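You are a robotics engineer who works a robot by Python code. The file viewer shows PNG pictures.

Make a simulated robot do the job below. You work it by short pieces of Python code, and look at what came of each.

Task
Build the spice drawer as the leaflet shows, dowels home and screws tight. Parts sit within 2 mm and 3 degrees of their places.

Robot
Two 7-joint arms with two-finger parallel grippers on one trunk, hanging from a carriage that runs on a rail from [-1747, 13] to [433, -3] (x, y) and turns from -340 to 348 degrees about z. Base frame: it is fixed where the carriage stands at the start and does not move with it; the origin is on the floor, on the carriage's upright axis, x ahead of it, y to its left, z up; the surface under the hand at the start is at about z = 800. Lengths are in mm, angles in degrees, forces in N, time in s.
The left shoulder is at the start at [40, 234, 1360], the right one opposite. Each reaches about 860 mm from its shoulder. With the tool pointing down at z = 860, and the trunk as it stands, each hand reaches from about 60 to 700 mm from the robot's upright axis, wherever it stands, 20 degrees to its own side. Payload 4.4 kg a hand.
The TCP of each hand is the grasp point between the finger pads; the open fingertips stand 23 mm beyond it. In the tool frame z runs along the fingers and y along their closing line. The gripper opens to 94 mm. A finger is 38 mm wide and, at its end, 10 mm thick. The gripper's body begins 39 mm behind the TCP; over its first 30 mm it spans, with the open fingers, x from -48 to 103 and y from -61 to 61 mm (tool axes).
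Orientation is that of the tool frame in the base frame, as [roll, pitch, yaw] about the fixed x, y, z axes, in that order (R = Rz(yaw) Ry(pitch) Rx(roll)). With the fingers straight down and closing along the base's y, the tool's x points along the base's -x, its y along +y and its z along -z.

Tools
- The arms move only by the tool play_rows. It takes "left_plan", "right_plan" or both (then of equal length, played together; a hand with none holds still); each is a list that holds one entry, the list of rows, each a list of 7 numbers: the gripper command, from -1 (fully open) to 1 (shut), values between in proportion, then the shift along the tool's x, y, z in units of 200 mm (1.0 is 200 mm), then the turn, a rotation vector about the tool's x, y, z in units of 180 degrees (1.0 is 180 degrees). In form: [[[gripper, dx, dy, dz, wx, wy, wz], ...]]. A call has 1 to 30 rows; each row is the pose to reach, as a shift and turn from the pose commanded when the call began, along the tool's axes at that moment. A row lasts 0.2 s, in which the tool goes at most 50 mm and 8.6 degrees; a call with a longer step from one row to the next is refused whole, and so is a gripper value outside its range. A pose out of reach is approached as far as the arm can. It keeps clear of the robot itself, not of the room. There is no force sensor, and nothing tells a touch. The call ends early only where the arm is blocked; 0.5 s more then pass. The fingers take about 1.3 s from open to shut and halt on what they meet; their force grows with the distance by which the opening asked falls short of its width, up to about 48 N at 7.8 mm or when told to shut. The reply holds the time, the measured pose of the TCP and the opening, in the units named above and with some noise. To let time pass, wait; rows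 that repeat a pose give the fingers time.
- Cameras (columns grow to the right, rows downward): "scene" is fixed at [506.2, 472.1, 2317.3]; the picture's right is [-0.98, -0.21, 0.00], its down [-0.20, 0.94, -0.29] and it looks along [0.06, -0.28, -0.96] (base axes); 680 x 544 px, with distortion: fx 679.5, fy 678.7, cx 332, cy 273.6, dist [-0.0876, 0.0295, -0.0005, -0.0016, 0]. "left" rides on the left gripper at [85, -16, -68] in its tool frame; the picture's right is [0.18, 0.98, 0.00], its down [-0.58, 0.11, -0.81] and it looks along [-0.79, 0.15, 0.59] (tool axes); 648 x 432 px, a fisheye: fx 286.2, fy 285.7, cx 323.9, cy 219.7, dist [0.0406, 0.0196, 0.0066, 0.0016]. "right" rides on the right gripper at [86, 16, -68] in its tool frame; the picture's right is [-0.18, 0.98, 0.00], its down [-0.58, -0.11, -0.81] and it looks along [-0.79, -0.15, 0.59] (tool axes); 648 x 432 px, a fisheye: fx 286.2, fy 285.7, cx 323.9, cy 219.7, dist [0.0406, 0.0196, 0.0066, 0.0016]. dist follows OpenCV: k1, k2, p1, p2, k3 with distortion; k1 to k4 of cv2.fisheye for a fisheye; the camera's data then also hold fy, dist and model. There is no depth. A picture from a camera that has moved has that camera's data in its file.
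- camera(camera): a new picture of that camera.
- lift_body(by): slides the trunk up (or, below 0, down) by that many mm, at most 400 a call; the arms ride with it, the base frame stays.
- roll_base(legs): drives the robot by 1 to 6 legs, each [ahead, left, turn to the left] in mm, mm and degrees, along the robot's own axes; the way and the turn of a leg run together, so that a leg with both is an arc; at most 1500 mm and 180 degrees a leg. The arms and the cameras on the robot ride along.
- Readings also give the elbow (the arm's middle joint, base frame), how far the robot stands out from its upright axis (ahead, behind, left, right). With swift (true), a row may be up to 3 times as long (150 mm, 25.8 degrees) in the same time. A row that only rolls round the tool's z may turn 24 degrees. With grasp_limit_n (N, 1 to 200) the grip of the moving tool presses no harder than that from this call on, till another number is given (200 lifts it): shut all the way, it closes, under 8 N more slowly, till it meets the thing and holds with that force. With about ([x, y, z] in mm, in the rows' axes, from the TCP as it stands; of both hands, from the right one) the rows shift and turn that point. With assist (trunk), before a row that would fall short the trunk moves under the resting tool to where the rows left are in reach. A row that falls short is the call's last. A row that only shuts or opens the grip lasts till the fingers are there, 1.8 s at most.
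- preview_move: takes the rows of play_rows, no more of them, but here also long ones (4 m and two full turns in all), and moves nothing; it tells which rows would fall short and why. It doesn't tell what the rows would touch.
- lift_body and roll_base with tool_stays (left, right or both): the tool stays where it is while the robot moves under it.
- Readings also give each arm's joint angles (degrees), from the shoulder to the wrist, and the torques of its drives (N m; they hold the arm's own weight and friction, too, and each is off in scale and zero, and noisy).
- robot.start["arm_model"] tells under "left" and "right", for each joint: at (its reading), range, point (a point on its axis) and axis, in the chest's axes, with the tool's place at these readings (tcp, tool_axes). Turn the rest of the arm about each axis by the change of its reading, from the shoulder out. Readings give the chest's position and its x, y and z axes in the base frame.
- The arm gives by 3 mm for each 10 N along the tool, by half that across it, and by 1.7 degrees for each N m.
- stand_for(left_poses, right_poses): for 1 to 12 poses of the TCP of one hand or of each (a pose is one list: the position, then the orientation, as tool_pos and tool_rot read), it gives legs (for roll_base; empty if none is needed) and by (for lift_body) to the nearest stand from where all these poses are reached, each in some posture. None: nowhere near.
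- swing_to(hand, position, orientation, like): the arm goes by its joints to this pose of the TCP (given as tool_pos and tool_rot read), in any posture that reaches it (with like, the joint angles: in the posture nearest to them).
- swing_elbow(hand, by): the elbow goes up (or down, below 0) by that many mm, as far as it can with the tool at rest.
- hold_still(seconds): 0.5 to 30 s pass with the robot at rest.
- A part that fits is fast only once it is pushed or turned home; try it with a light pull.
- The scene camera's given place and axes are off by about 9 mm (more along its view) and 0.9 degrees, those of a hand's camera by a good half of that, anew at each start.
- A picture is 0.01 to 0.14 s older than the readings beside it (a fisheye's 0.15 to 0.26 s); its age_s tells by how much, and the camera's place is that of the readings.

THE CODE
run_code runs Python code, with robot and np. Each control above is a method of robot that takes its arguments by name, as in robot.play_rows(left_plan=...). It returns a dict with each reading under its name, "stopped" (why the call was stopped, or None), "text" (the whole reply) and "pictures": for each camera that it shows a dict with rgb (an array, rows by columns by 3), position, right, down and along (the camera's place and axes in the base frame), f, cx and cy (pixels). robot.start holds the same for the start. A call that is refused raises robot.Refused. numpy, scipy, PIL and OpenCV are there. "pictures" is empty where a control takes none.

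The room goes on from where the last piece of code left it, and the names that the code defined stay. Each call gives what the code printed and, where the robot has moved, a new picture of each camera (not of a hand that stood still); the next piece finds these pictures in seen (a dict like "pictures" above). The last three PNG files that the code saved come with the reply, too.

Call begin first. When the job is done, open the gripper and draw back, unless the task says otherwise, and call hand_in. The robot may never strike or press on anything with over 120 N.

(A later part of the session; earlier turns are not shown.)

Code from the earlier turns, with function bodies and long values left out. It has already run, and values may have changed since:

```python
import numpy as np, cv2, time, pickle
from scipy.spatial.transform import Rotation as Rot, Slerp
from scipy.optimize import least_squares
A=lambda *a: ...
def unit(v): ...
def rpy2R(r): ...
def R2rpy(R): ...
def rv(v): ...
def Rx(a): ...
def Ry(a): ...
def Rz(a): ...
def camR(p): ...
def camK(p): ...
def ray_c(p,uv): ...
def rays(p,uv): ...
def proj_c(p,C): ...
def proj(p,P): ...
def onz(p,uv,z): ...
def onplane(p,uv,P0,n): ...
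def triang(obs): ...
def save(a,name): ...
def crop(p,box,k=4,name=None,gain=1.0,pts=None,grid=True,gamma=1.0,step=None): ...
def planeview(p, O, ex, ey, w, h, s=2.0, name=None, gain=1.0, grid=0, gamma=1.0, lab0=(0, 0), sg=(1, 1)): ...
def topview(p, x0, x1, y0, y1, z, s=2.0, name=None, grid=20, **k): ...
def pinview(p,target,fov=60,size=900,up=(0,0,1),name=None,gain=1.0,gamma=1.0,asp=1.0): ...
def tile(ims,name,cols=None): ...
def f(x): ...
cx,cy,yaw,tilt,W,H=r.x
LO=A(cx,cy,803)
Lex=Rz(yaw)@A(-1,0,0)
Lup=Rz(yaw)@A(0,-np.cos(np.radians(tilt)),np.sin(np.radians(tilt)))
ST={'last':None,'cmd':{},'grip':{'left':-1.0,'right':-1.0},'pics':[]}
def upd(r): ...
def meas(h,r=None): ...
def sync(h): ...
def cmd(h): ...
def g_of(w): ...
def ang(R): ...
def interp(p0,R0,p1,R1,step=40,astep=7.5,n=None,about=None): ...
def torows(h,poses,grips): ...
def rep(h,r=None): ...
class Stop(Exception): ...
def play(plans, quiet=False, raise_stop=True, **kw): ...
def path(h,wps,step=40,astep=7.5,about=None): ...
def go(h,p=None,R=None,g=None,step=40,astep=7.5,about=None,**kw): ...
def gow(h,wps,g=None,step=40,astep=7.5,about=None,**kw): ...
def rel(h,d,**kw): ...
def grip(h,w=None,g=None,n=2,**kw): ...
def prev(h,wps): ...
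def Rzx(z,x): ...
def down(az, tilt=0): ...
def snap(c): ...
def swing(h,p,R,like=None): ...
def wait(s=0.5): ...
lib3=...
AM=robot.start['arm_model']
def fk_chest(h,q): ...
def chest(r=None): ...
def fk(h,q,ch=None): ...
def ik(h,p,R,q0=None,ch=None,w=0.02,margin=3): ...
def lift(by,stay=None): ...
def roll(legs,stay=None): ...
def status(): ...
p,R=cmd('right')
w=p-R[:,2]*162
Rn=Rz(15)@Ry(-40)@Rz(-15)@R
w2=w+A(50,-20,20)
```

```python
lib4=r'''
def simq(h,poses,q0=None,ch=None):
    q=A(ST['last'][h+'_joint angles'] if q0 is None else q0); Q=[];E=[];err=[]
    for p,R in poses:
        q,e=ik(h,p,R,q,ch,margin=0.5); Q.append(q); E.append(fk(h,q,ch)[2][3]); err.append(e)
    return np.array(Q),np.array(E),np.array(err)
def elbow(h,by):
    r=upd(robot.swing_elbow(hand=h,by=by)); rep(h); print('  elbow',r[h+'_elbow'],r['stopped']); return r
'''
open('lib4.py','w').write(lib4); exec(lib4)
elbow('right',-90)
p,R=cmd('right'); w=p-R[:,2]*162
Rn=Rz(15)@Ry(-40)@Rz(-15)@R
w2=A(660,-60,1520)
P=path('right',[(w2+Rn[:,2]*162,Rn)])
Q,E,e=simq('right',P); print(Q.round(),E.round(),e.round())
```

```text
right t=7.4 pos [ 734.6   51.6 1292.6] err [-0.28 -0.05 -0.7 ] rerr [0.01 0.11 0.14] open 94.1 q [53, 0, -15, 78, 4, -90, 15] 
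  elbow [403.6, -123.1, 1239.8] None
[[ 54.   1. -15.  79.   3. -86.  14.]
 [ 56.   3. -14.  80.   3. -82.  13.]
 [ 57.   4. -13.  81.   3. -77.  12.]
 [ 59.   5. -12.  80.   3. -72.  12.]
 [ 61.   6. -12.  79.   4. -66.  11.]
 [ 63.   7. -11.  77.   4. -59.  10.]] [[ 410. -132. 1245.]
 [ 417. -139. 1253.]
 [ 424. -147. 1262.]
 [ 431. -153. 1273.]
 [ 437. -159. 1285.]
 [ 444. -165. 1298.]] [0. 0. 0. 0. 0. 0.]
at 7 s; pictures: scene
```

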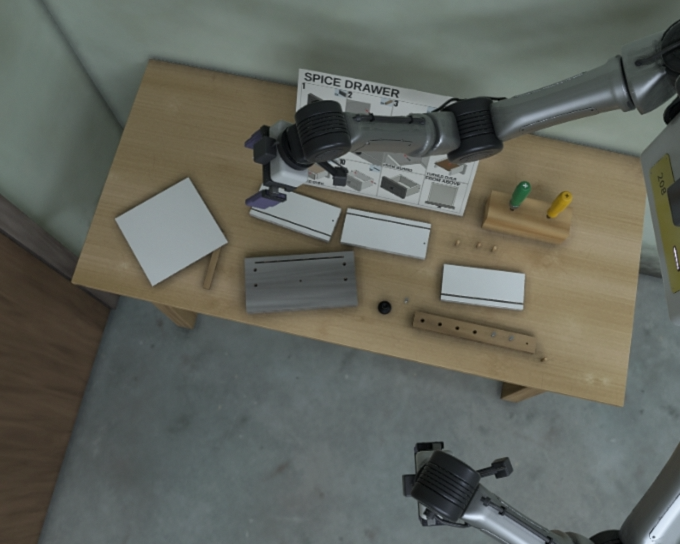

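```python
w2=A(660,-60,1600)
P=path('right',[(w2+Rn[:,2]*162,Rn)])
Q,E,e=simq('right',P); print(Q[-1].round(),E[-1].round(),e.round())
play({'right':(P[:4],-1)}); print(ST['last']['right_elbow'],E[3])
play({'right':(P[4:],-1)}); print(ST['last']['right_elbow'],E[-1])
P=path('left',[([480,200,1080],down(150)),([560,0,1020],down(90,15))])
Q,E,e=simq('left',P); print(Q[-1].round(),E[-1].round(),e.round())
prev('left',[([480,200,1080],down(150)),([560,0,1020],down(90,15))])
```

```text
[ 73.   6. -10.  72.   5. -64.   8.] [ 461. -154. 1358.] [0. 0. 0. 0. 0. 0. 0. 0.]
right t=8.7 pos [ 775.    14.6 1432.5] err [ 0.51 -1.87 -0.08] rerr [0.01 0.   0.12] open 94.1 q [62, 4, -13, 80, 4, -81, 12] 
[436.7, -146.1, 1284.1] [ 435.35 -141.19 1288.31]
right t=9.9 pos [ 812.9  -20.3 1572.4] err [-1.2  -1.59  0.53] rerr [-0.14  0.16 -0.12] open 94.1 q [73, 6, -10, 72, 5, -64, 8] 
[463.6, -155.7, 1356.2] [ 460.91 -154.16 1358.26]
[ 53. -11. -66.  46.  56. -76. -56.] [ 289.  216. 1231.] [0. 0. 0. 0. 0. 0. 0. 0. 0. 0. 0. 0. 0. 0. 0. 0. 0. 0.]
every row is in reach
at 10 s; pictures: scene, right
```

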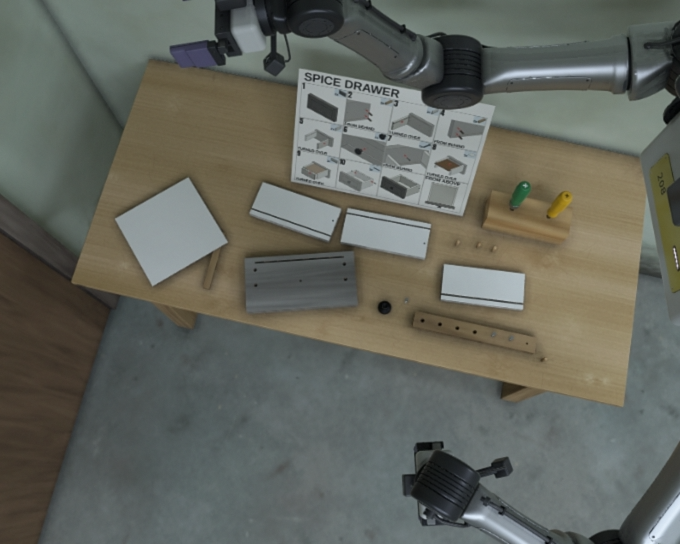

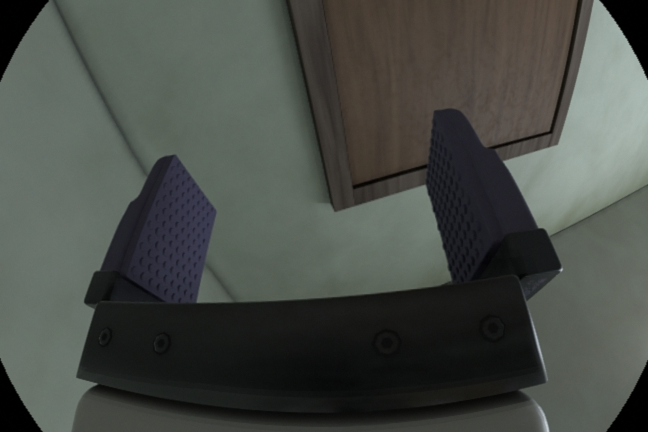

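```python
lib5=r'''
_play0=play
def guard(h,P,verbose=False):
    idx=sorted(set(list(range(0,len(P),2))+[len(P)-1]))
    q=A(ST['last'][h+'_joint angles']); 
    for i in idx:
        p,R=P[i]; q,e=ik(h,p,R,q,margin=0.5); pts=fk(h,q)[2]
        cam=p+R@A(110,0,-75)
        if e>3: raise Stop('guard: %s row %d out of reach e=%.1f q=%s'%(h,i,e,q.round()))
        if pts[3][1]<-305 or pts[5][1]<-340 or cam[1]<-370 or p[1]<-350: raise Stop('guard: %s near wall row %d elbow %s'%(h,i,pts[3]))
        if pts[3][2]<920 and pts[3][1]<300: raise Stop('guard: low elbow %s'%pts[3])
    if verbose: print(q.round(),pts[3].round())
    return q
def play(plans,check=True,**kw):
    if check:
        for h,(P,G) in plans.items():
            p0,R0=cmd(h)
            if max(np.linalg.norm(p-p0)+3*ang(R@R0.T) for p,R in P)>15: guard(h,P)
    return _play0(plans,**kw)
def rollx(x,heading=None,stay=None):
    X,Y,Hd=ST['last']['robot x, y, heading']
    legs=[]
    d=Rz(-Hd)@A(x-X,-0.0073*(x-X),0)
    if abs(x-X)>3: legs.append([float(d[0]),float(d[1]),0])
    if heading is not None and abs(heading-Hd)>0.5: legs.append([0,0,float(heading-Hd)])
    return roll(legs,stay)
'''
open('lib5.py','w').write(lib5); exec(lib5)
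rollx(170)
gow('left',[([560,200,1080],down(150)),([550,-40,1010],down(90,15))])
status()
p=snap('left'); LP=[p]
save(p['rgb'],'a.png')
LO2=LO+A(3,25,0)
planeview(p,LO2+H*Lup,Lex,-Lup,W,H,3.5,'b.png',gain=1.5)
```

```text
robot [170.7, 1.9, 15.1] chest [167.7, -1.1, 1437.1] None
left t=15.5 pos [ 550.1  -39.2 1009.9] err [ 0.1  0.8 -0.1] rerr [-0.   -0.1  -0.07] open 93.9 q [44, 3, -82, 90, 50, -79, -24] 
left t=15.5 pos [ 550.1  -39.2 1009.9] err [ 0.1  0.8 -0.1] rerr [-0.   -0.1  -0.07] open 93.9 q [44, 3, -82, 90, 50, -79, -24] 
   elbow [404.3, 295.6, 1171.6] tq [14.81, -5.62, 7.77, 6.2, -0.17, 0.13, 0.27]
right t=15.5 pos [ 982.2  -22.5 1570.9] err [ 0.5  0.3 -0.2] rerr [ 0.06 -0.09  0.2 ] open 94.1 q [73, 6, -10, 72, 5, -64, 8] 
   elbow [628.8, -158.1, 1357.4] tq [21.35, -2.1, 1.86, 6.56, 0.07, 0.54, -0.24]
robot [167.3, -4.2, 15.1] chest [168.1, -0.8, 1436.8]
at 15 s; pictures: scene, right, left, a.png, b.png
```

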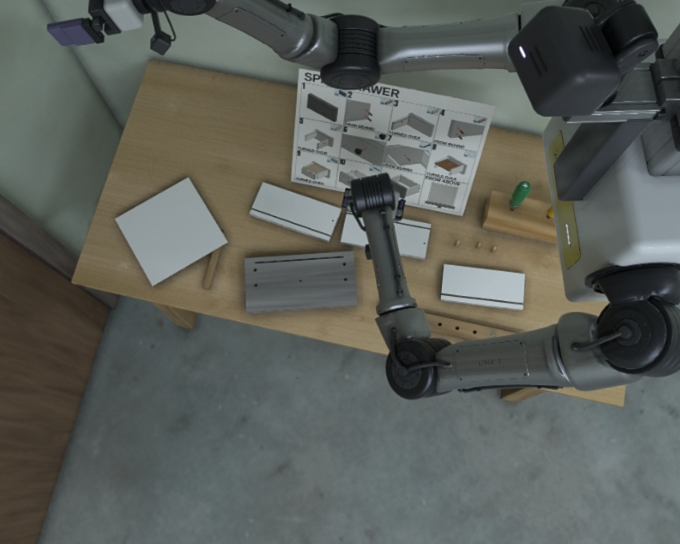

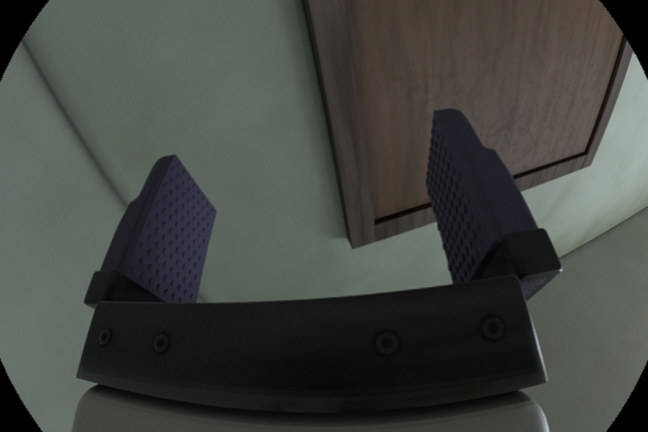

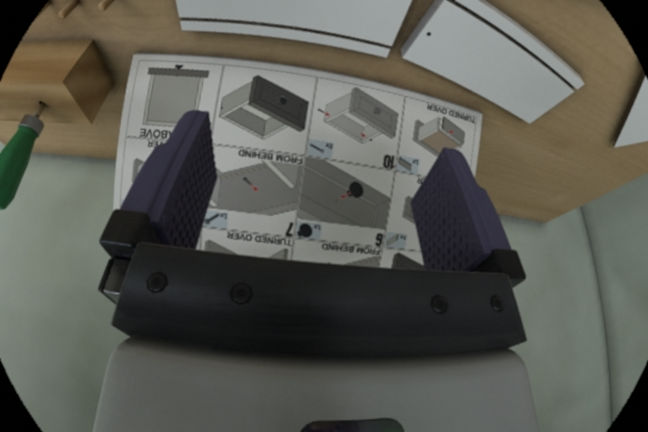

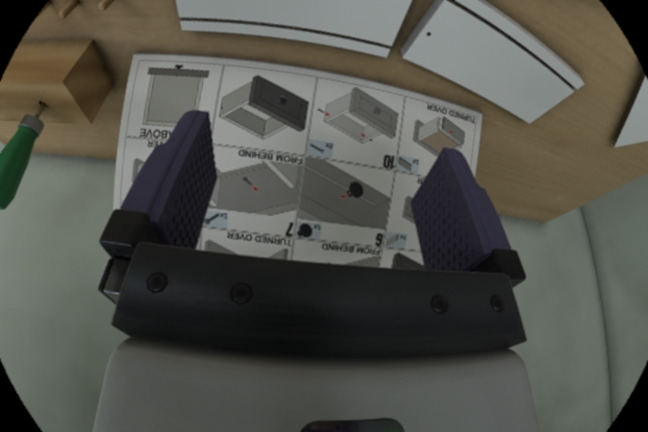

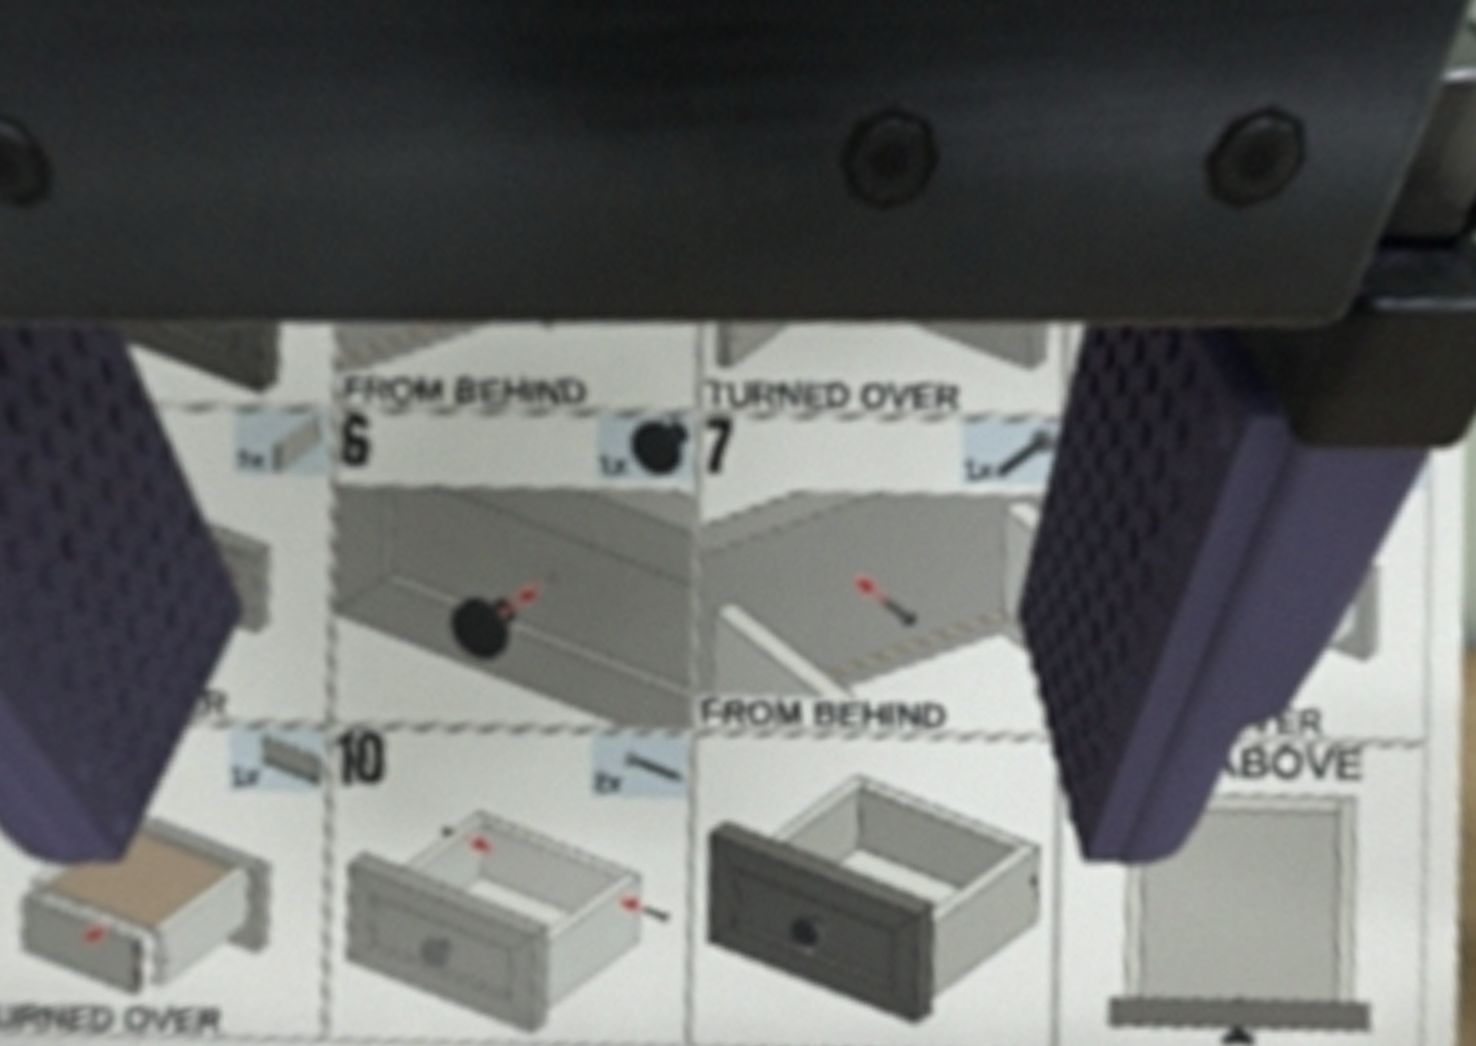

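```python
# refit leaflet plane offset from this picture
Ln=np.cross(Lex,Lup); Ln*=np.sign(Ln[1]); print(Ln)
print(onplane(p,[[133,55],[482,112]],LO2,Ln), onz(p,[[133,55],[482,112]],802))
LO2=A(752,-150,802)
def cellc(n):
    r,c=divmod(n-1,4); return LO2+Lex*(8+101.5*(c+.5))+Lup*(H-31-88*(r+.5))
CAMT={'left':A(85,-16,-68),'right':A(86,16,-68)}
def lookpose(h,T,R,dist,a=30):
    d=R@A(-np.sin(np.radians(a)),-CAMT[h][1]/85*np.sin(np.radians(a)),np.cos(np.radians(a)))
    return T-unit(d)*dist-R@CAMT[h]
cells={}
Rl=down(90,28)
for n in [2,1,5,6,7,3,4,8,12,11,10,9]:
    tp=lookpose('left',cellc(n),Rl,178)
    tip=tp+Rl@A(-19,0,23)
    print(n,tp,'clear',(tip-LO2)@Ln, tip[2])
```

```text
[-0.    0.87  0.49]
[[ 336.16 -148.98  793.69]
 [ 770.27 -150.44  798.49]] [[ 342.52 -142.33  802.  ]
 [ 767.09 -147.56  802.  ]]
2 [ 591.39 -217.24 1070.7 ] clear 44.38757032191898 1059.3159837711332
1 [ 692.89 -216.95 1070.7 ] clear 44.38757032191898 1059.3159837711332
5 [ 692.76 -173.67  994.08] clear 44.38757032191905 982.6926386281839
6 [ 591.26 -173.97  994.08] clear 44.38757032191904 982.6926386281839
7 [ 489.77 -174.26  994.08] clear 44.387570321919036 982.6926386281839
3 [ 489.89 -217.54 1070.7 ] clear 44.387570321918965 1059.3159837711332
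4 [ 388.39 -217.83 1070.7 ] clear 44.387570321918965 1059.3159837711332
8 [ 388.27 -174.55  994.08] clear 44.38757032191903 982.6926386281839
12 [ 388.14 -131.28  917.46] clear 44.38757032191902 906.0692934852343
11 [ 489.64 -130.98  917.46] clear 44.38757032191903 906.0692934852343
10 [ 591.14 -130.69  917.46] clear 44.387570321919036 906.0692934852343
9 [ 692.64 -130.4   917.46] clear 44.387570321919014 906.0692934852343
at 15 s; pictures: none, as the robot has not moved
```

```python
for n in [6,2,1,5,9,10,11,7,3,4,8,12]:
    tp=lookpose('left',cellc(n),Rl,182)
    go('left',tp,Rl,quiet=True); wait(0.5)
    cells[n]=snap('left')
def cellim(n,s=5.5):
    c=cellc(n); return planeview(cells[n],c-Lex*56+Lup*50,Lex,-Lup,112,100,s,gain=1.5)
tile([cellim(n,7) for n in [1,2,3,4]],'a.png',2)
tile([cellim(n,7) for n in [5,6,7,8]],'b.png',2)
tile([cellim(n,7) for n in [9,10,11,12]],'c.png',2)
rep('left')
```

```text
Traceback (most recent call last):
  File "code12", line 4, in <module>
    go('left',tp,Rl,quiet=True); wait(0.5)
    ~~^^^^^^^^^^^^^^^^^^^^^^^^^
Stop: guard: left row 2 out of reach e=28.6 q=[ 62. -22. -90.  48.  79. -52. -38.]
at 19 s; pictures: scene, left
```

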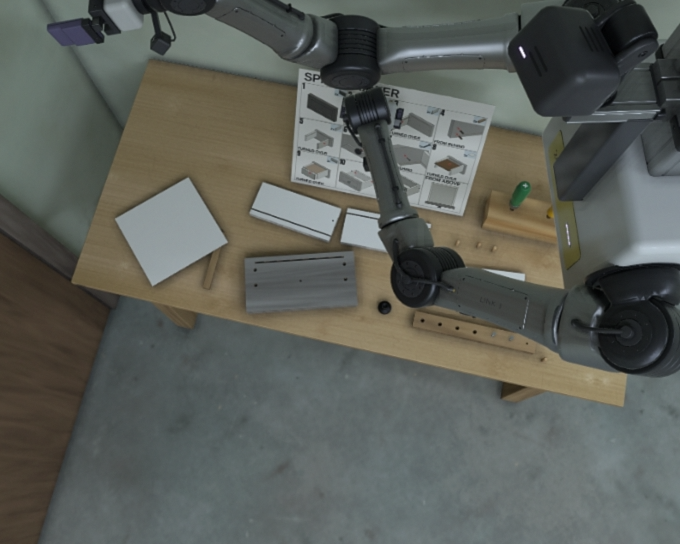

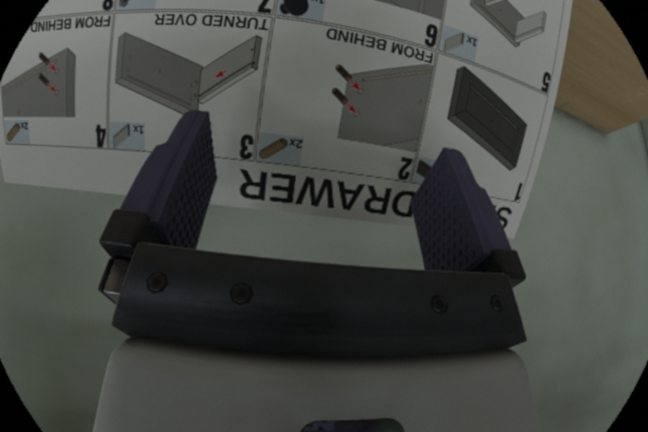

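```python
rel('left',Ln*30,quiet=True)
rollx(275)
for n in [1,5,9,10,11,7,3,4,8,12]:
    tp=lookpose('left',cellc(n),Rl,182)
    go('left',tp,Rl,quiet=True); wait(0.5)
    cells[n]=snap('left')
def cellim(n,s=5.5):
    c=cellc(n); return planeview(cells[n],c-Lex*56+Lup*50,Lex,-Lup,112,100,s,gain=1.8)
tile([cellim(n,7) for n in [1,2,3,4]],'a.png',2)
tile([cellim(n,7) for n in [5,6,7,8]],'b.png',2)
tile([cellim(n,7) for n in [9,10,11,12]],'c.png',2)
rep('left')
```

```text
robot [275.5, -3.5, 15.1] chest [276.5, -1.1, 1438.0] None
left t=35.8 pos [ 387.8 -127.3  918.4] err [ 0.03  0.6  -1.17] rerr [0.1  0.09 0.15] open 93.9 q [29, 3, -112, 102, 21, -60, 10]
at 36 s; pictures: scene, right, left, a.png, b.png, c.png
```

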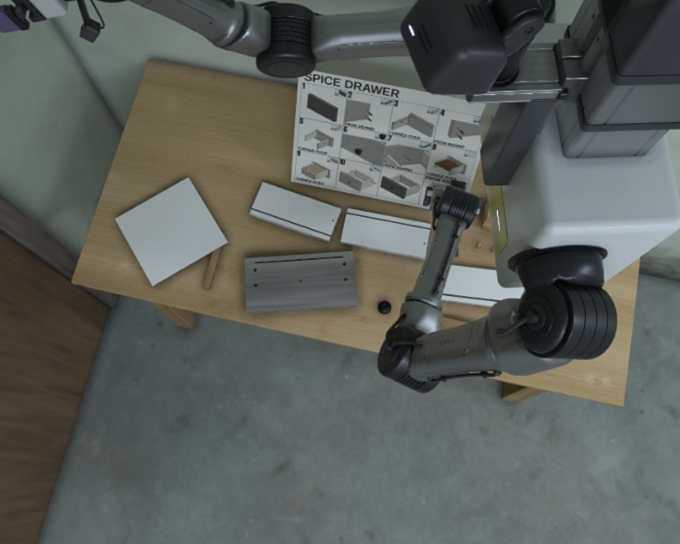

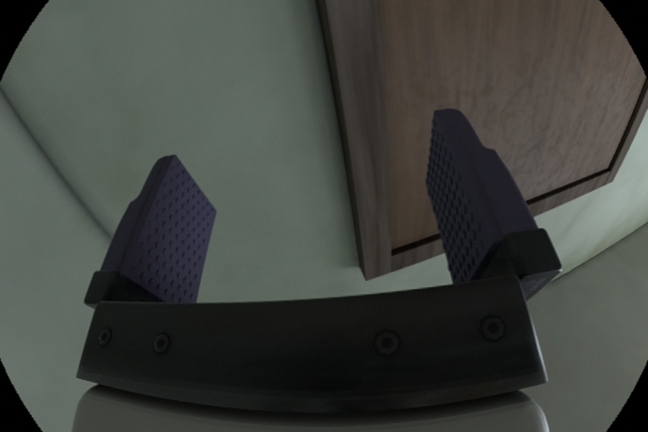

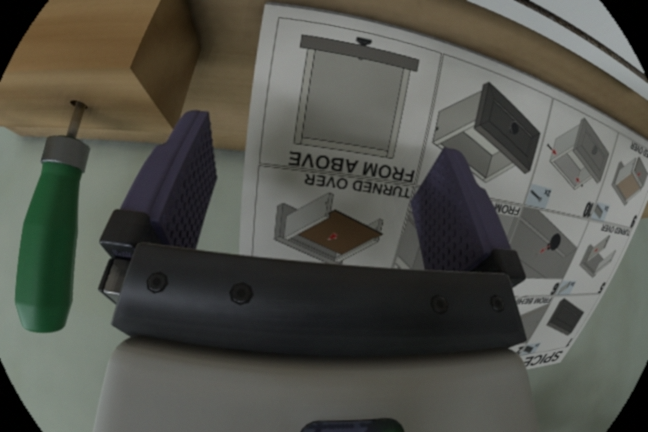

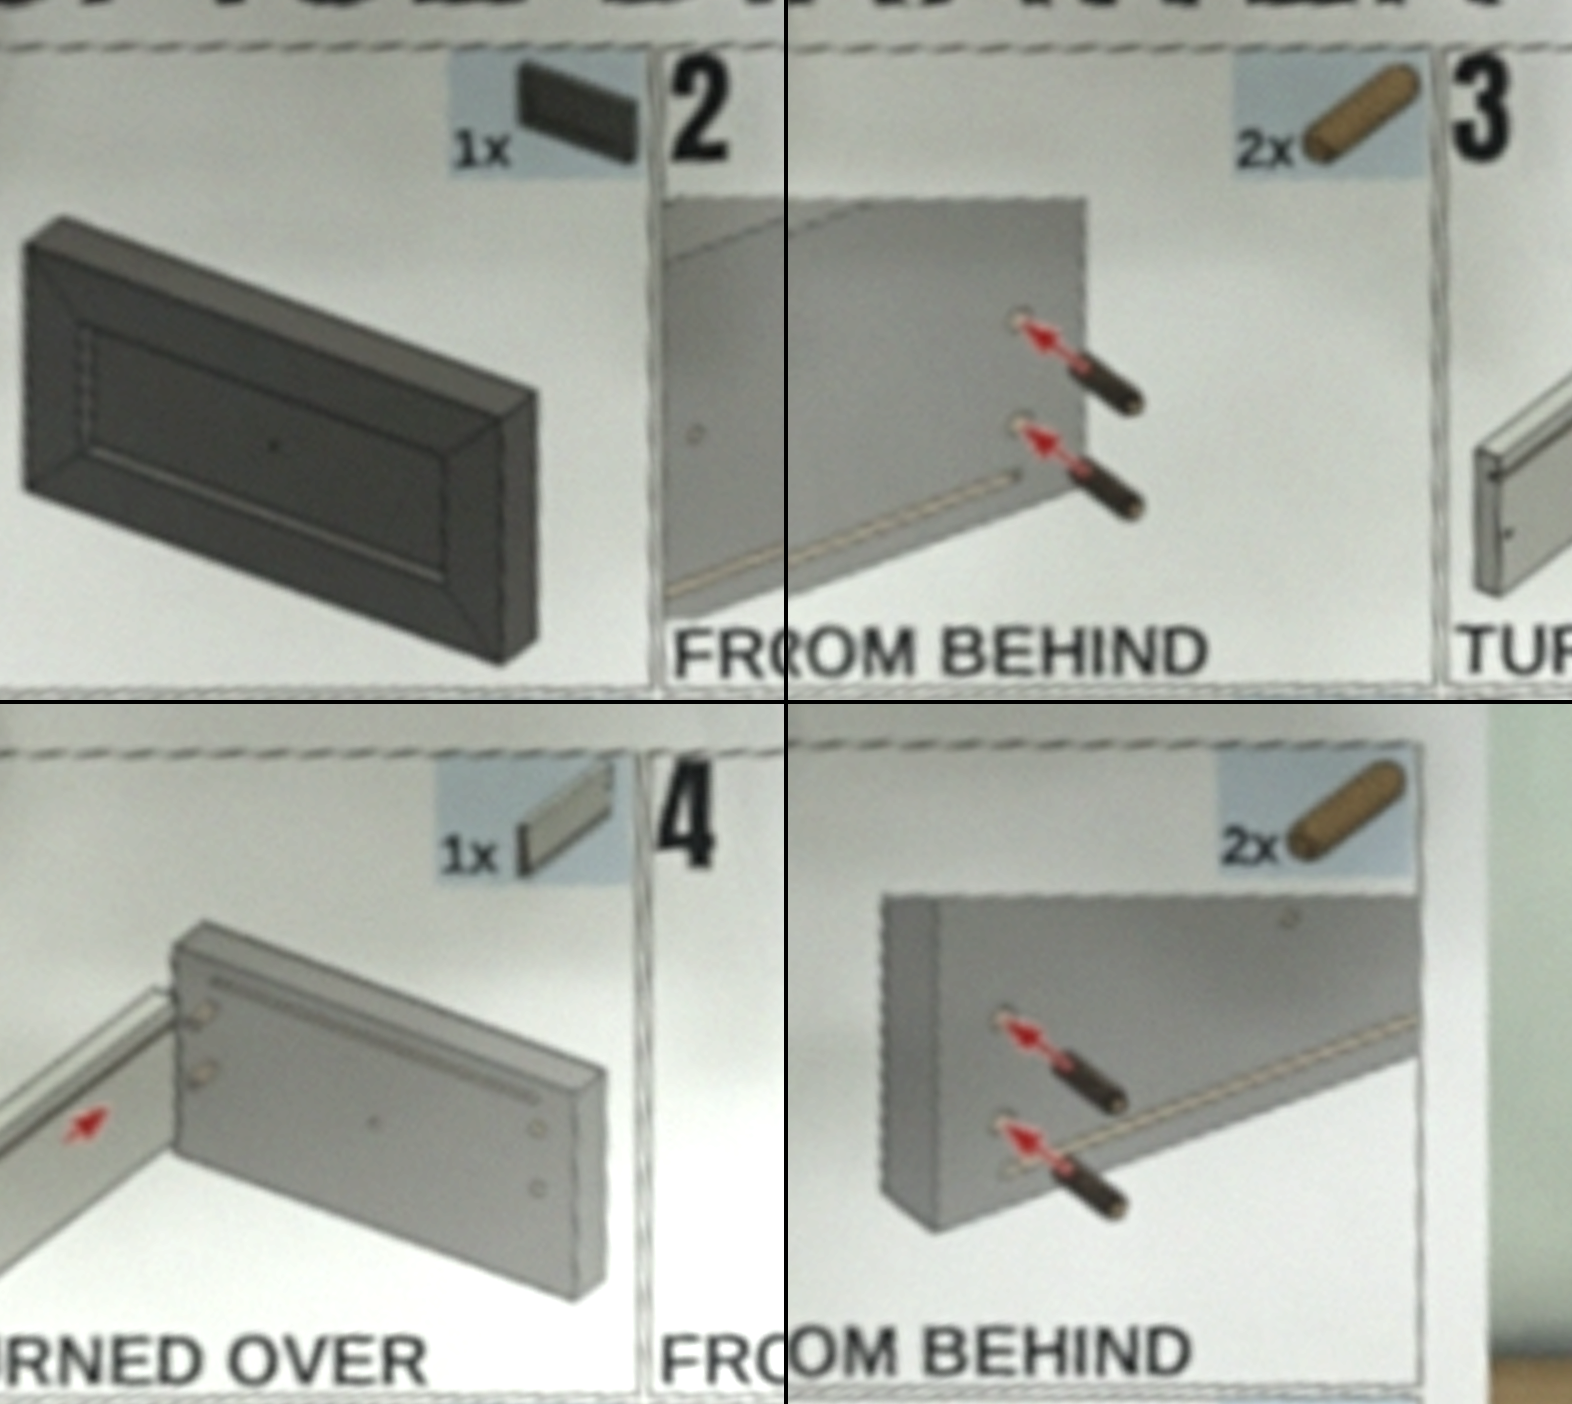

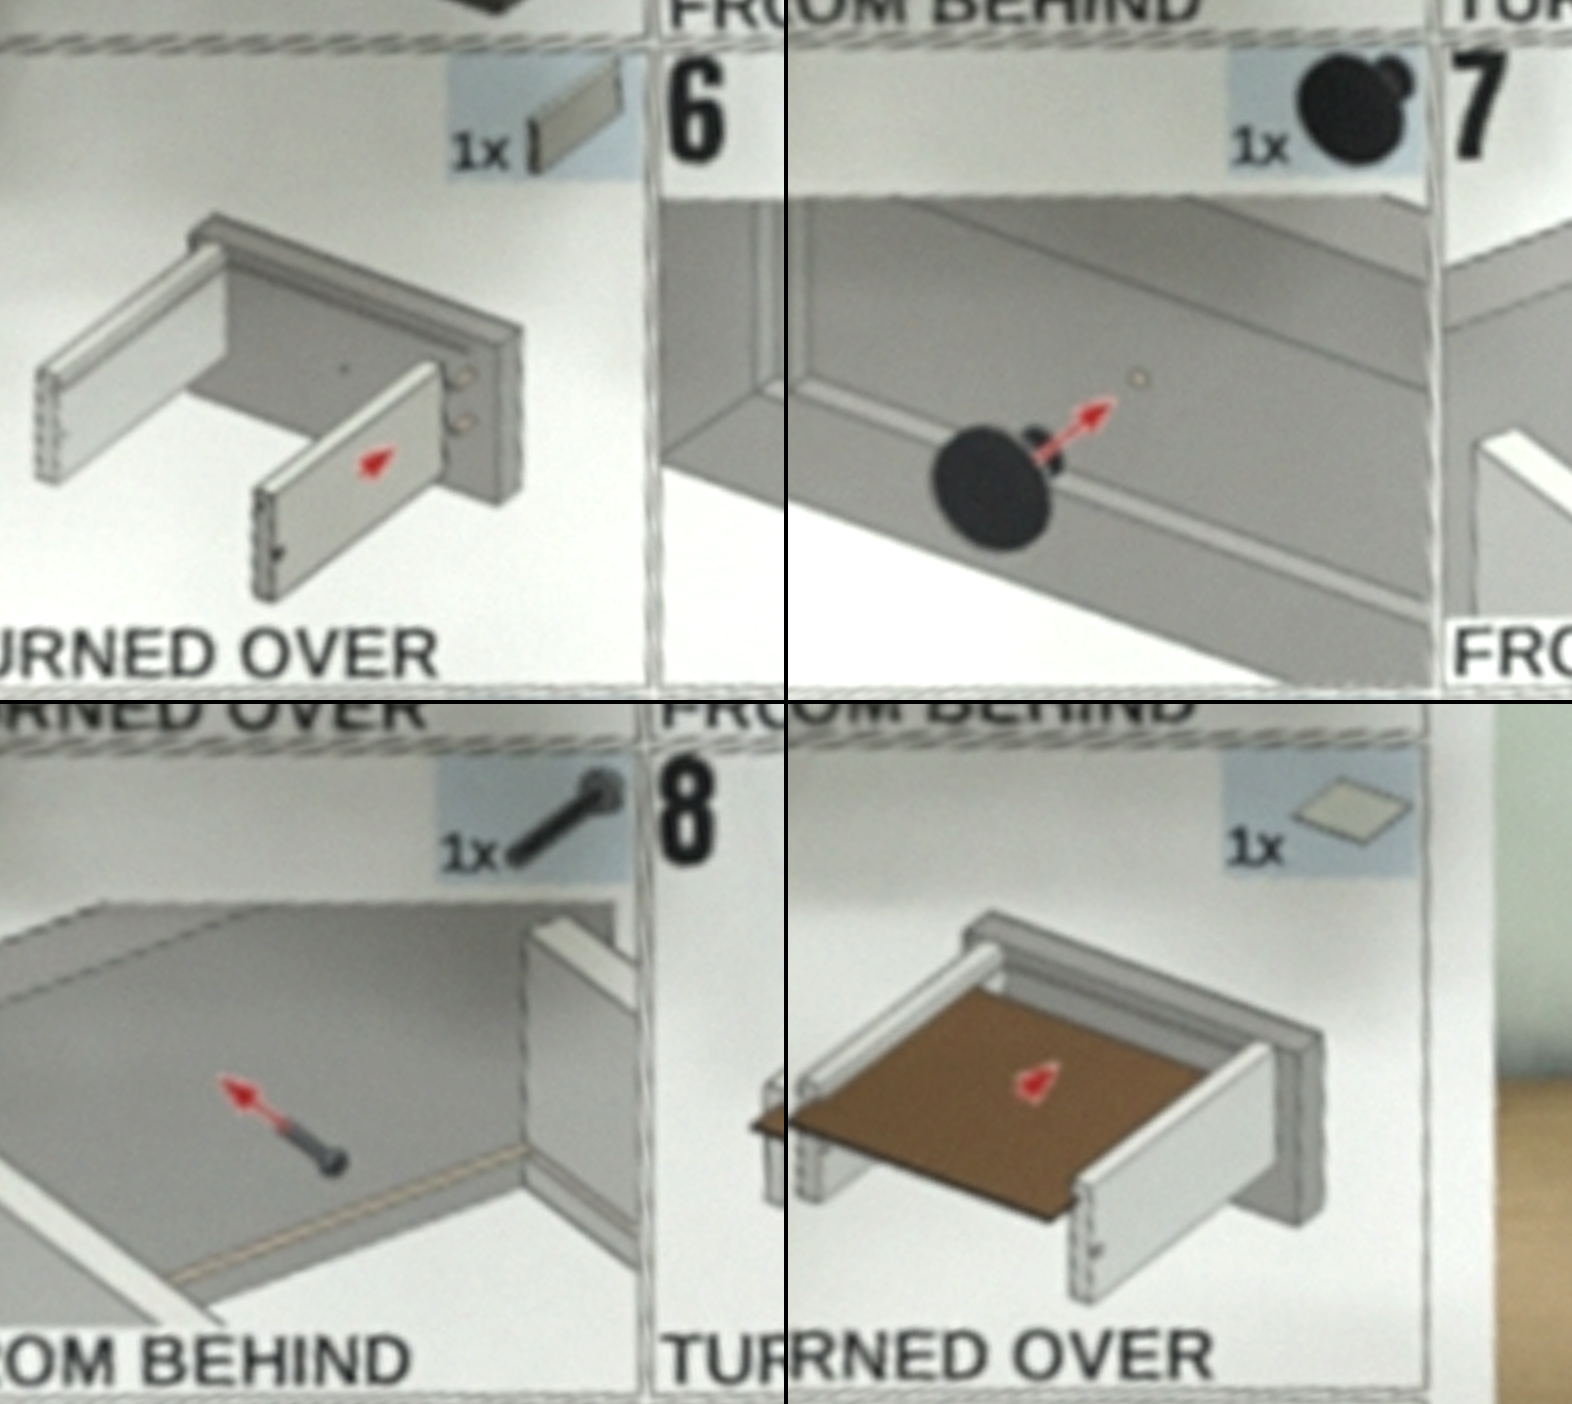

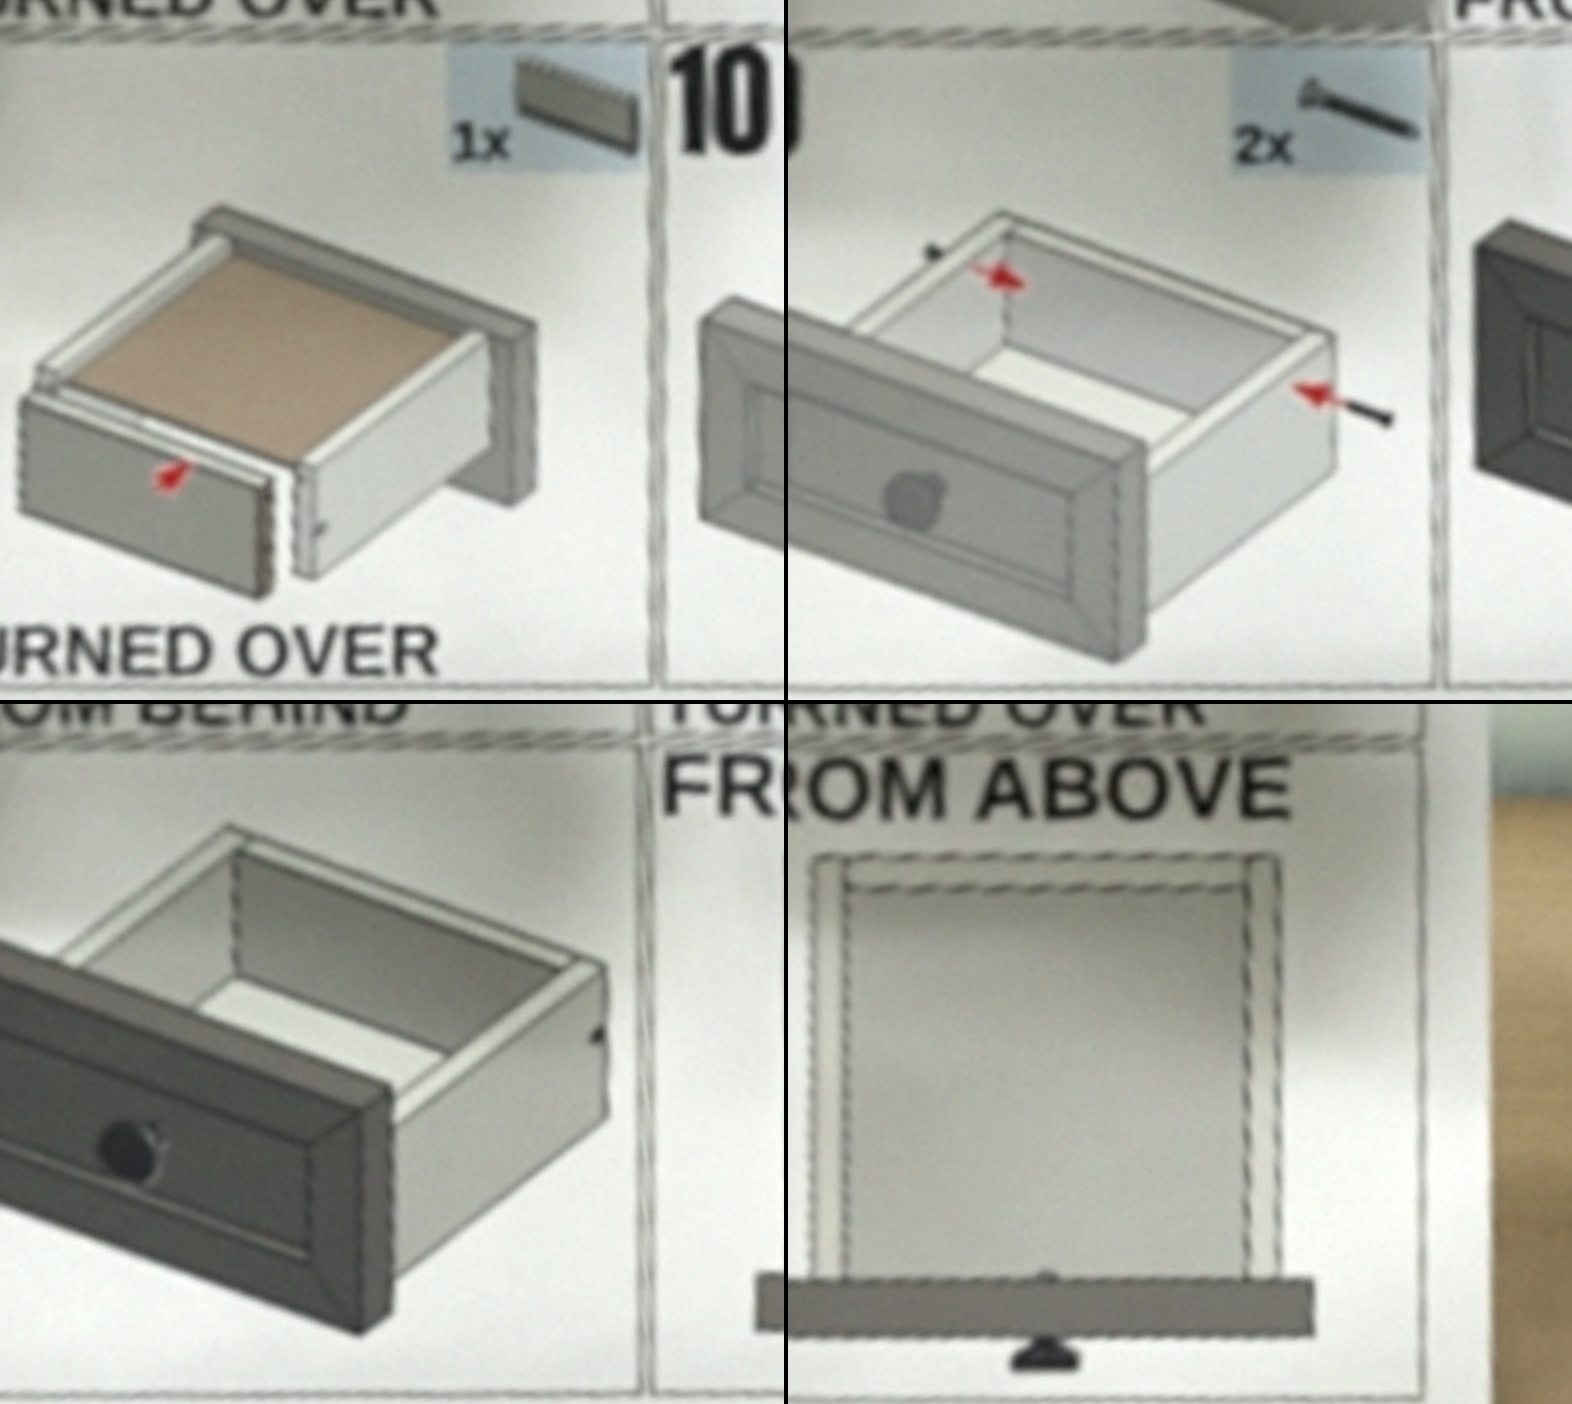

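```python
gow('left',[([400,0,1000],down(90,10))])
def look(h,T,az,tilt,dist,a=30,w=0.5,**k):
    R=down(az,tilt); tp=lookpose(h,A(T),R,dist,a)
    go(h,tp,R,quiet=True,**k); wait(w); return snap(h)
print(lookpose('left',A(440,95,800),down(90,10),220))
p1=look('left',[440,95,800],90,10,220)
p2=look('left',[400,110,810],90,25,200)
rep('left')
tile([pinview(p,[440,95,810],45,800,gain=1.4) for p in (p1,p2)],'a.png')
```

```text
left t=37.0 pos [ 399.6    0.6 1000.5] err [-0.4  0.6  0.5] rerr [0.1  0.3  0.15] open 93.9 q [40, 13, -111, 126, 30, -88, 14] 
[435.39 140.27 915.58]
left t=40.6 pos [396.7 168.  899. ] err [-0.56  0.66  0.5 ] rerr [0.2  0.09 0.06] open 93.9 q [42, 44, -118, 118, 25, -39, -6]
at 41 s; pictures: scene, left, a.png
```

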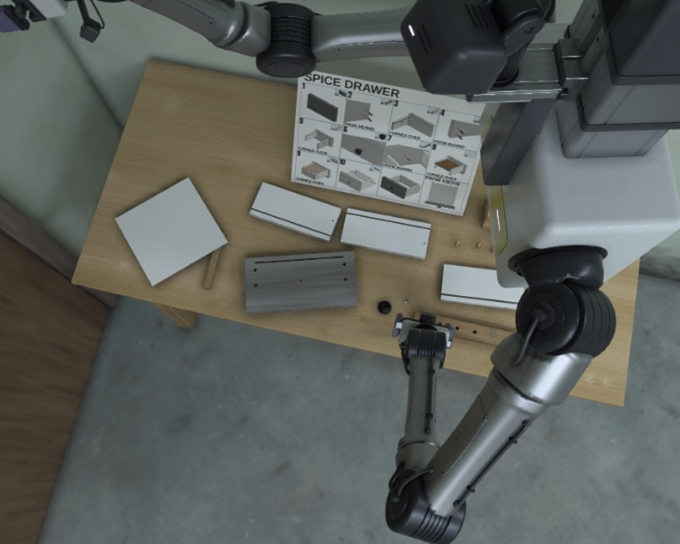

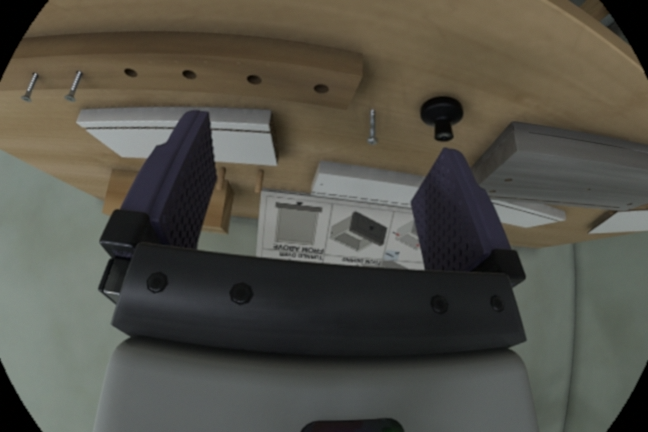

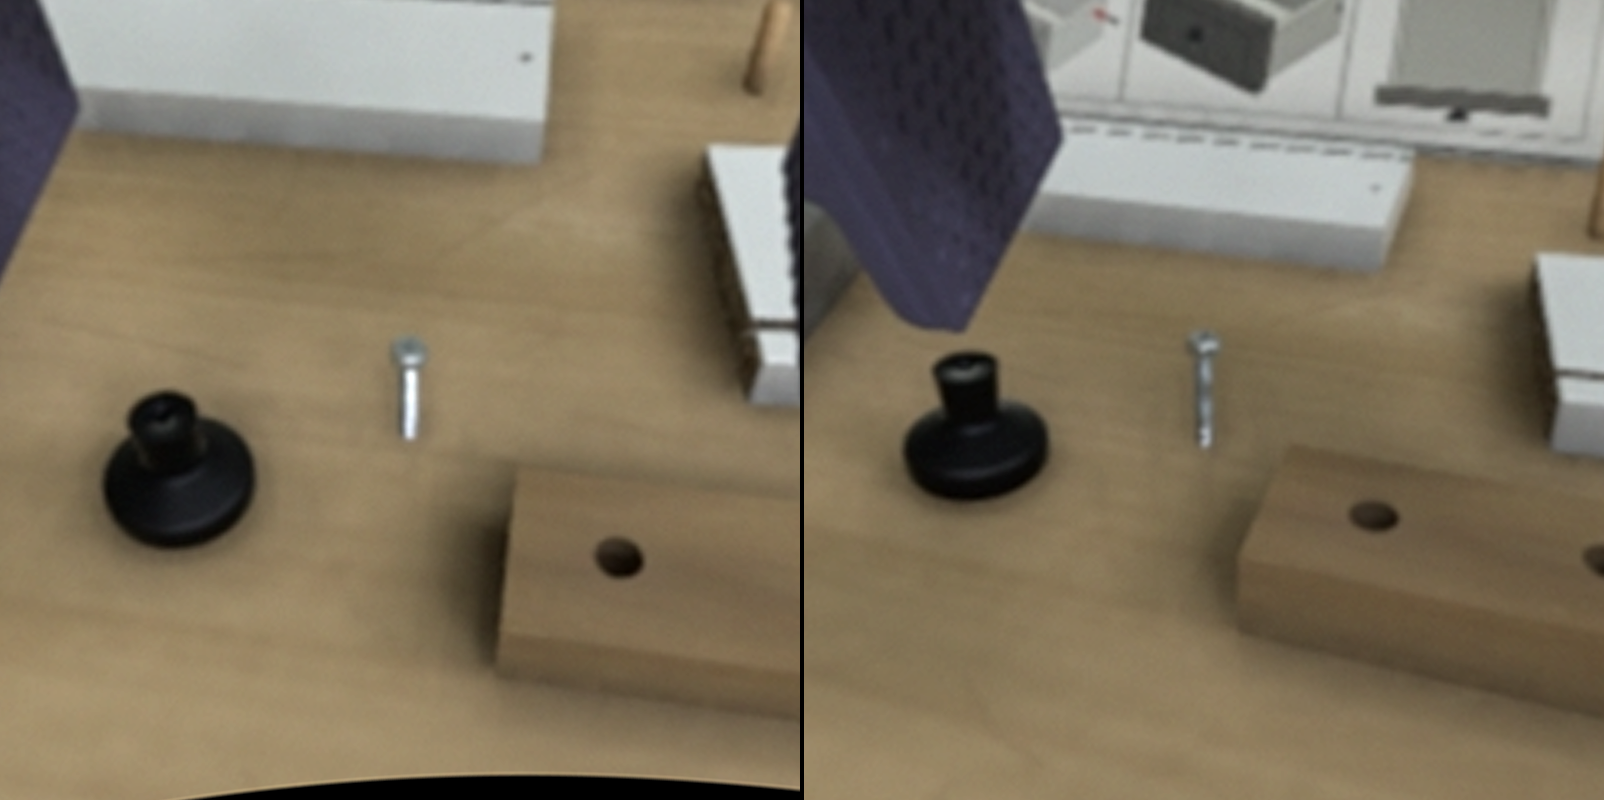

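```python
t0=time.time()
D=[];C=[]
for i in range(14):
    r=wait(0.5); p,R=meas('left'); pc,Rc=cmd('left')
    D.append(np.r_[p-pc,np.degrees(Rot.from_matrix(R@Rc.T).as_rotvec()),r['left_opening'],r['left_joint torques']])
    s=snap('left'); C.append(np.r_[R.T@(s['position']-p), s['position']])
D=np.array(D); print(D); print(D.mean(0),D.std(0)); print(np.array(C)); print(time.time()-t0)
print(R.T@camR(s))
```

```text
[[-0.56  0.66  0.5   0.2   0.09  0.06 93.9   7.32  4.56  4.9   6.56 -0.24  0.2   0.26]
 [-0.56  0.66  0.5   0.2   0.09  0.06 93.9   7.51  5.12  4.83  7.22 -0.23  0.2   0.25]
 [-0.56  0.66  0.5   0.2   0.09  0.06 93.9   7.34  5.    4.83  7.13 -0.21  0.19  0.28]
 [-0.56  0.66  0.5   0.2   0.09  0.06 93.9   7.34  4.48  4.82  6.95 -0.22  0.23  0.28]
 [-0.56  0.66  0.5   0.2   0.09  0.06 93.9   7.23  4.89  5.18  6.55 -0.21  0.27  0.23]
 [-0.56  0.66  0.5   0.2   0.09  0.06 93.9   7.37  4.86  5.08  6.95 -0.28  0.26  0.26]
 [-0.56  0.66  0.5   0.2   0.09  0.06 93.9   7.48  4.93  4.71  6.96 -0.21  0.25  0.25]
 [-0.56  0.66  0.5   0.2   0.09  0.06 93.9   7.43  4.79  4.88  7.02 -0.18  0.27  0.25]
 [-0.56  0.66  0.5   0.2   0.09  0.06 93.9   7.62  4.9   4.99  6.97 -0.23  0.24  0.22]
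 [-0.56  0.66  0.5   0.2   0.09  0.06 93.9   7.28  4.81  4.9   7.07 -0.26  0.18  0.24]
 [-0.56  0.66  0.5   0.2   0.09  0.06 93.9   7.44  4.84  4.97  7.12 -0.2   0.23  0.23]
 [-0.56  0.66  0.5   0.2   0.09  0.06 93.9   7.27  4.95  4.62  6.81 -0.19  0.2   0.24]
 [-0.56  0.66  0.5   0.2   0.09  0.06 93.9   7.19  5.05  4.98  7.17 -0.17  0.19  0.25]
 [-0.56  0.66  0.5   0.2   0.09  0.06 93.9   7.03  4.82  5.09  7.19 -0.18  0.23  0.28]]
[-0.56  0.66  0.5   0.2   0.09  0.06 93.9   7.35  4.86  4.91  6.98 -0.21  0.22  0.25] [0.   0.   0.   0.   0.   0.   0.   0.14 0.17 0.15 0.2  0.03 0.03 0.02]
[[ 85.28 -15.23 -68.9  381.4  274.3  925.8 ]
 [ 85.28 -15.23 -68.9  381.4  274.3  925.8 ]
 [ 85.28 -15.33 -68.9  381.3  274.3  925.8 ]
 [ 85.37 -15.23 -68.94 381.4  274.4  925.8 ]
 [ 85.37 -15.23 -68.94 381.4  274.4  925.8 ]
 [ 85.37 -15.23 -68.94 381.4  274.4  925.8 ]
 [ 85.37 -15.23 -68.94 381.4  274.4  925.8 ]
 [ 85.37 -15.23 -68.94 381.4  274.4  925.8 ]
 [ 85.37 -15.23 -68.94 381.4  274.4  925.8 ]
 [ 85.37 -15.33 -68.94 381.3  274.4  925.8 ]
 [ 85.37 -15.23 -68.94 381.4  274.4  925.8 ]
 [ 85.28 -15.33 -68.9  381.3  274.3  925.8 ]
 [ 85.37 -15.23 -68.94 381.4  274.4  925.8 ]
 [ 85.28 -15.33 -68.9  381.3  274.3  925.8 ]]
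26.914340257644653
[[ 0.19 -0.58 -0.79]
 [ 0.98  0.11  0.15]
 [-0.   -0.81  0.59]]
at 48 s; pictures: scene
```

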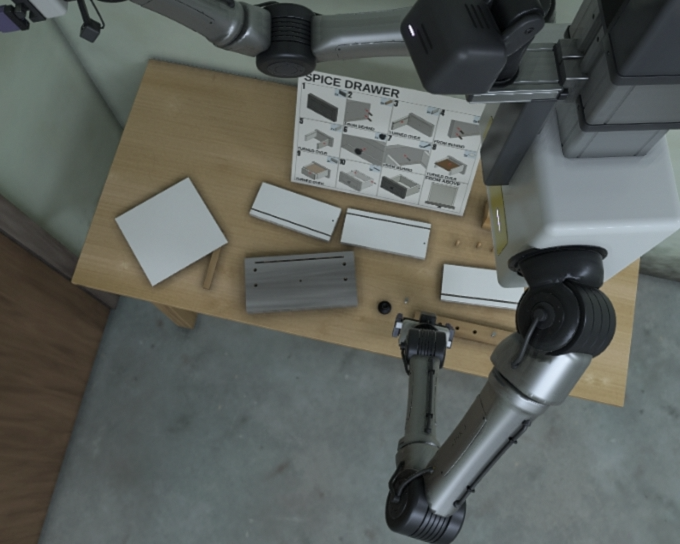

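```python
rows=[]
for s in ST['pics'][:16]:
    if s['cam']!='left': continue
    p,R=s['tool']; pc,Rc=s['cmd']
    rows.append(np.r_[R.T@(s['position']-p), Rc.T@(s['position']-pc), np.degrees(Rot.from_matrix(R.T@camR(s)).as_rotvec()), np.degrees(Rot.from_matrix(Rc.T@camR(s)).as_rotvec())])
rows=np.array(rows); print(rows); print(rows.mean(0),rows.std(0))
print(s['right'].tolist(), s['position'].tolist())
```

```text
[[ 84.59 -13.45 -70.62  85.41 -13.3  -70.71 -44.55 -37.09  73.07 -44.59 -37.09  73.19]
 [ 83.35 -14.15 -70.7   83.38 -14.19 -71.07 -44.53 -36.99  73.11 -44.5  -36.83  72.97]
 [ 83.93 -15.45 -68.74  84.34 -14.71 -69.86 -44.63 -36.98  73.13 -44.6  -36.82  72.99]
 [ 84.33 -14.95 -70.99  85.74 -16.31 -69.81 -44.62 -36.83  73.16 -44.59 -36.68  73.03]
 [ 84.34 -15.35 -68.62  84.9  -16.29 -67.81 -44.6  -37.    73.2  -44.57 -36.84  73.07]
 [ 84.43 -15.05 -70.36  85.14 -15.96 -69.54 -44.53 -36.98  73.28 -44.5  -36.82  73.15]
 [ 83.69 -15.44 -68.87  84.34 -16.56 -69.12 -44.76 -36.95  73.07 -44.54 -36.7   73.06]
 [ 84.65 -15.43 -70.28  84.11 -15.77 -68.88 -44.68 -36.99  73.02 -44.46 -36.74  73.01]
 [ 85.   -15.45 -69.45  85.92 -16.49 -69.7  -44.65 -37.07  73.1  -44.48 -36.75  73.03]
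 [ 84.51 -14.45 -68.93  85.42 -15.52 -69.3  -44.62 -36.91  73.17 -44.59 -36.75  73.04]
 [ 82.95 -13.95 -70.15  84.19 -15.52 -70.12 -44.57 -36.96  73.25 -44.53 -36.8   73.12]
 [ 83.44 -16.05 -70.52  84.66 -16.59 -69.49 -44.59 -36.91  73.21 -44.56 -36.75  73.08]
 [ 84.51 -15.05 -70.86  85.42 -15.27 -70.26 -44.63 -36.98  73.17 -44.6  -36.82  73.04]
 [ 84.27 -16.93 -68.76  85.31 -17.49 -69.18 -44.75 -37.12  73.09 -44.44 -37.03  72.87]
 [ 85.37 -15.23 -68.94  85.5  -15.86 -69.99 -44.72 -37.    72.99 -44.56 -36.83  72.95]
 [ 85.28 -15.23 -68.9   85.41 -15.86 -69.94 -44.72 -36.99  72.99 -44.56 -36.82  72.94]]
[ 84.29 -15.1  -69.73  84.95 -15.73 -69.67 -44.64 -36.98  73.12 -44.54 -36.82  73.03] [0.65 0.8  0.87 0.68 0.98 0.74 0.07 0.07 0.08 0.05 0.1  0.08]
[0.9822, 0.1704, -0.0792] [381.4, 274.3, 925.8]
at 48 s; pictures: none, as the robot has not moved
```

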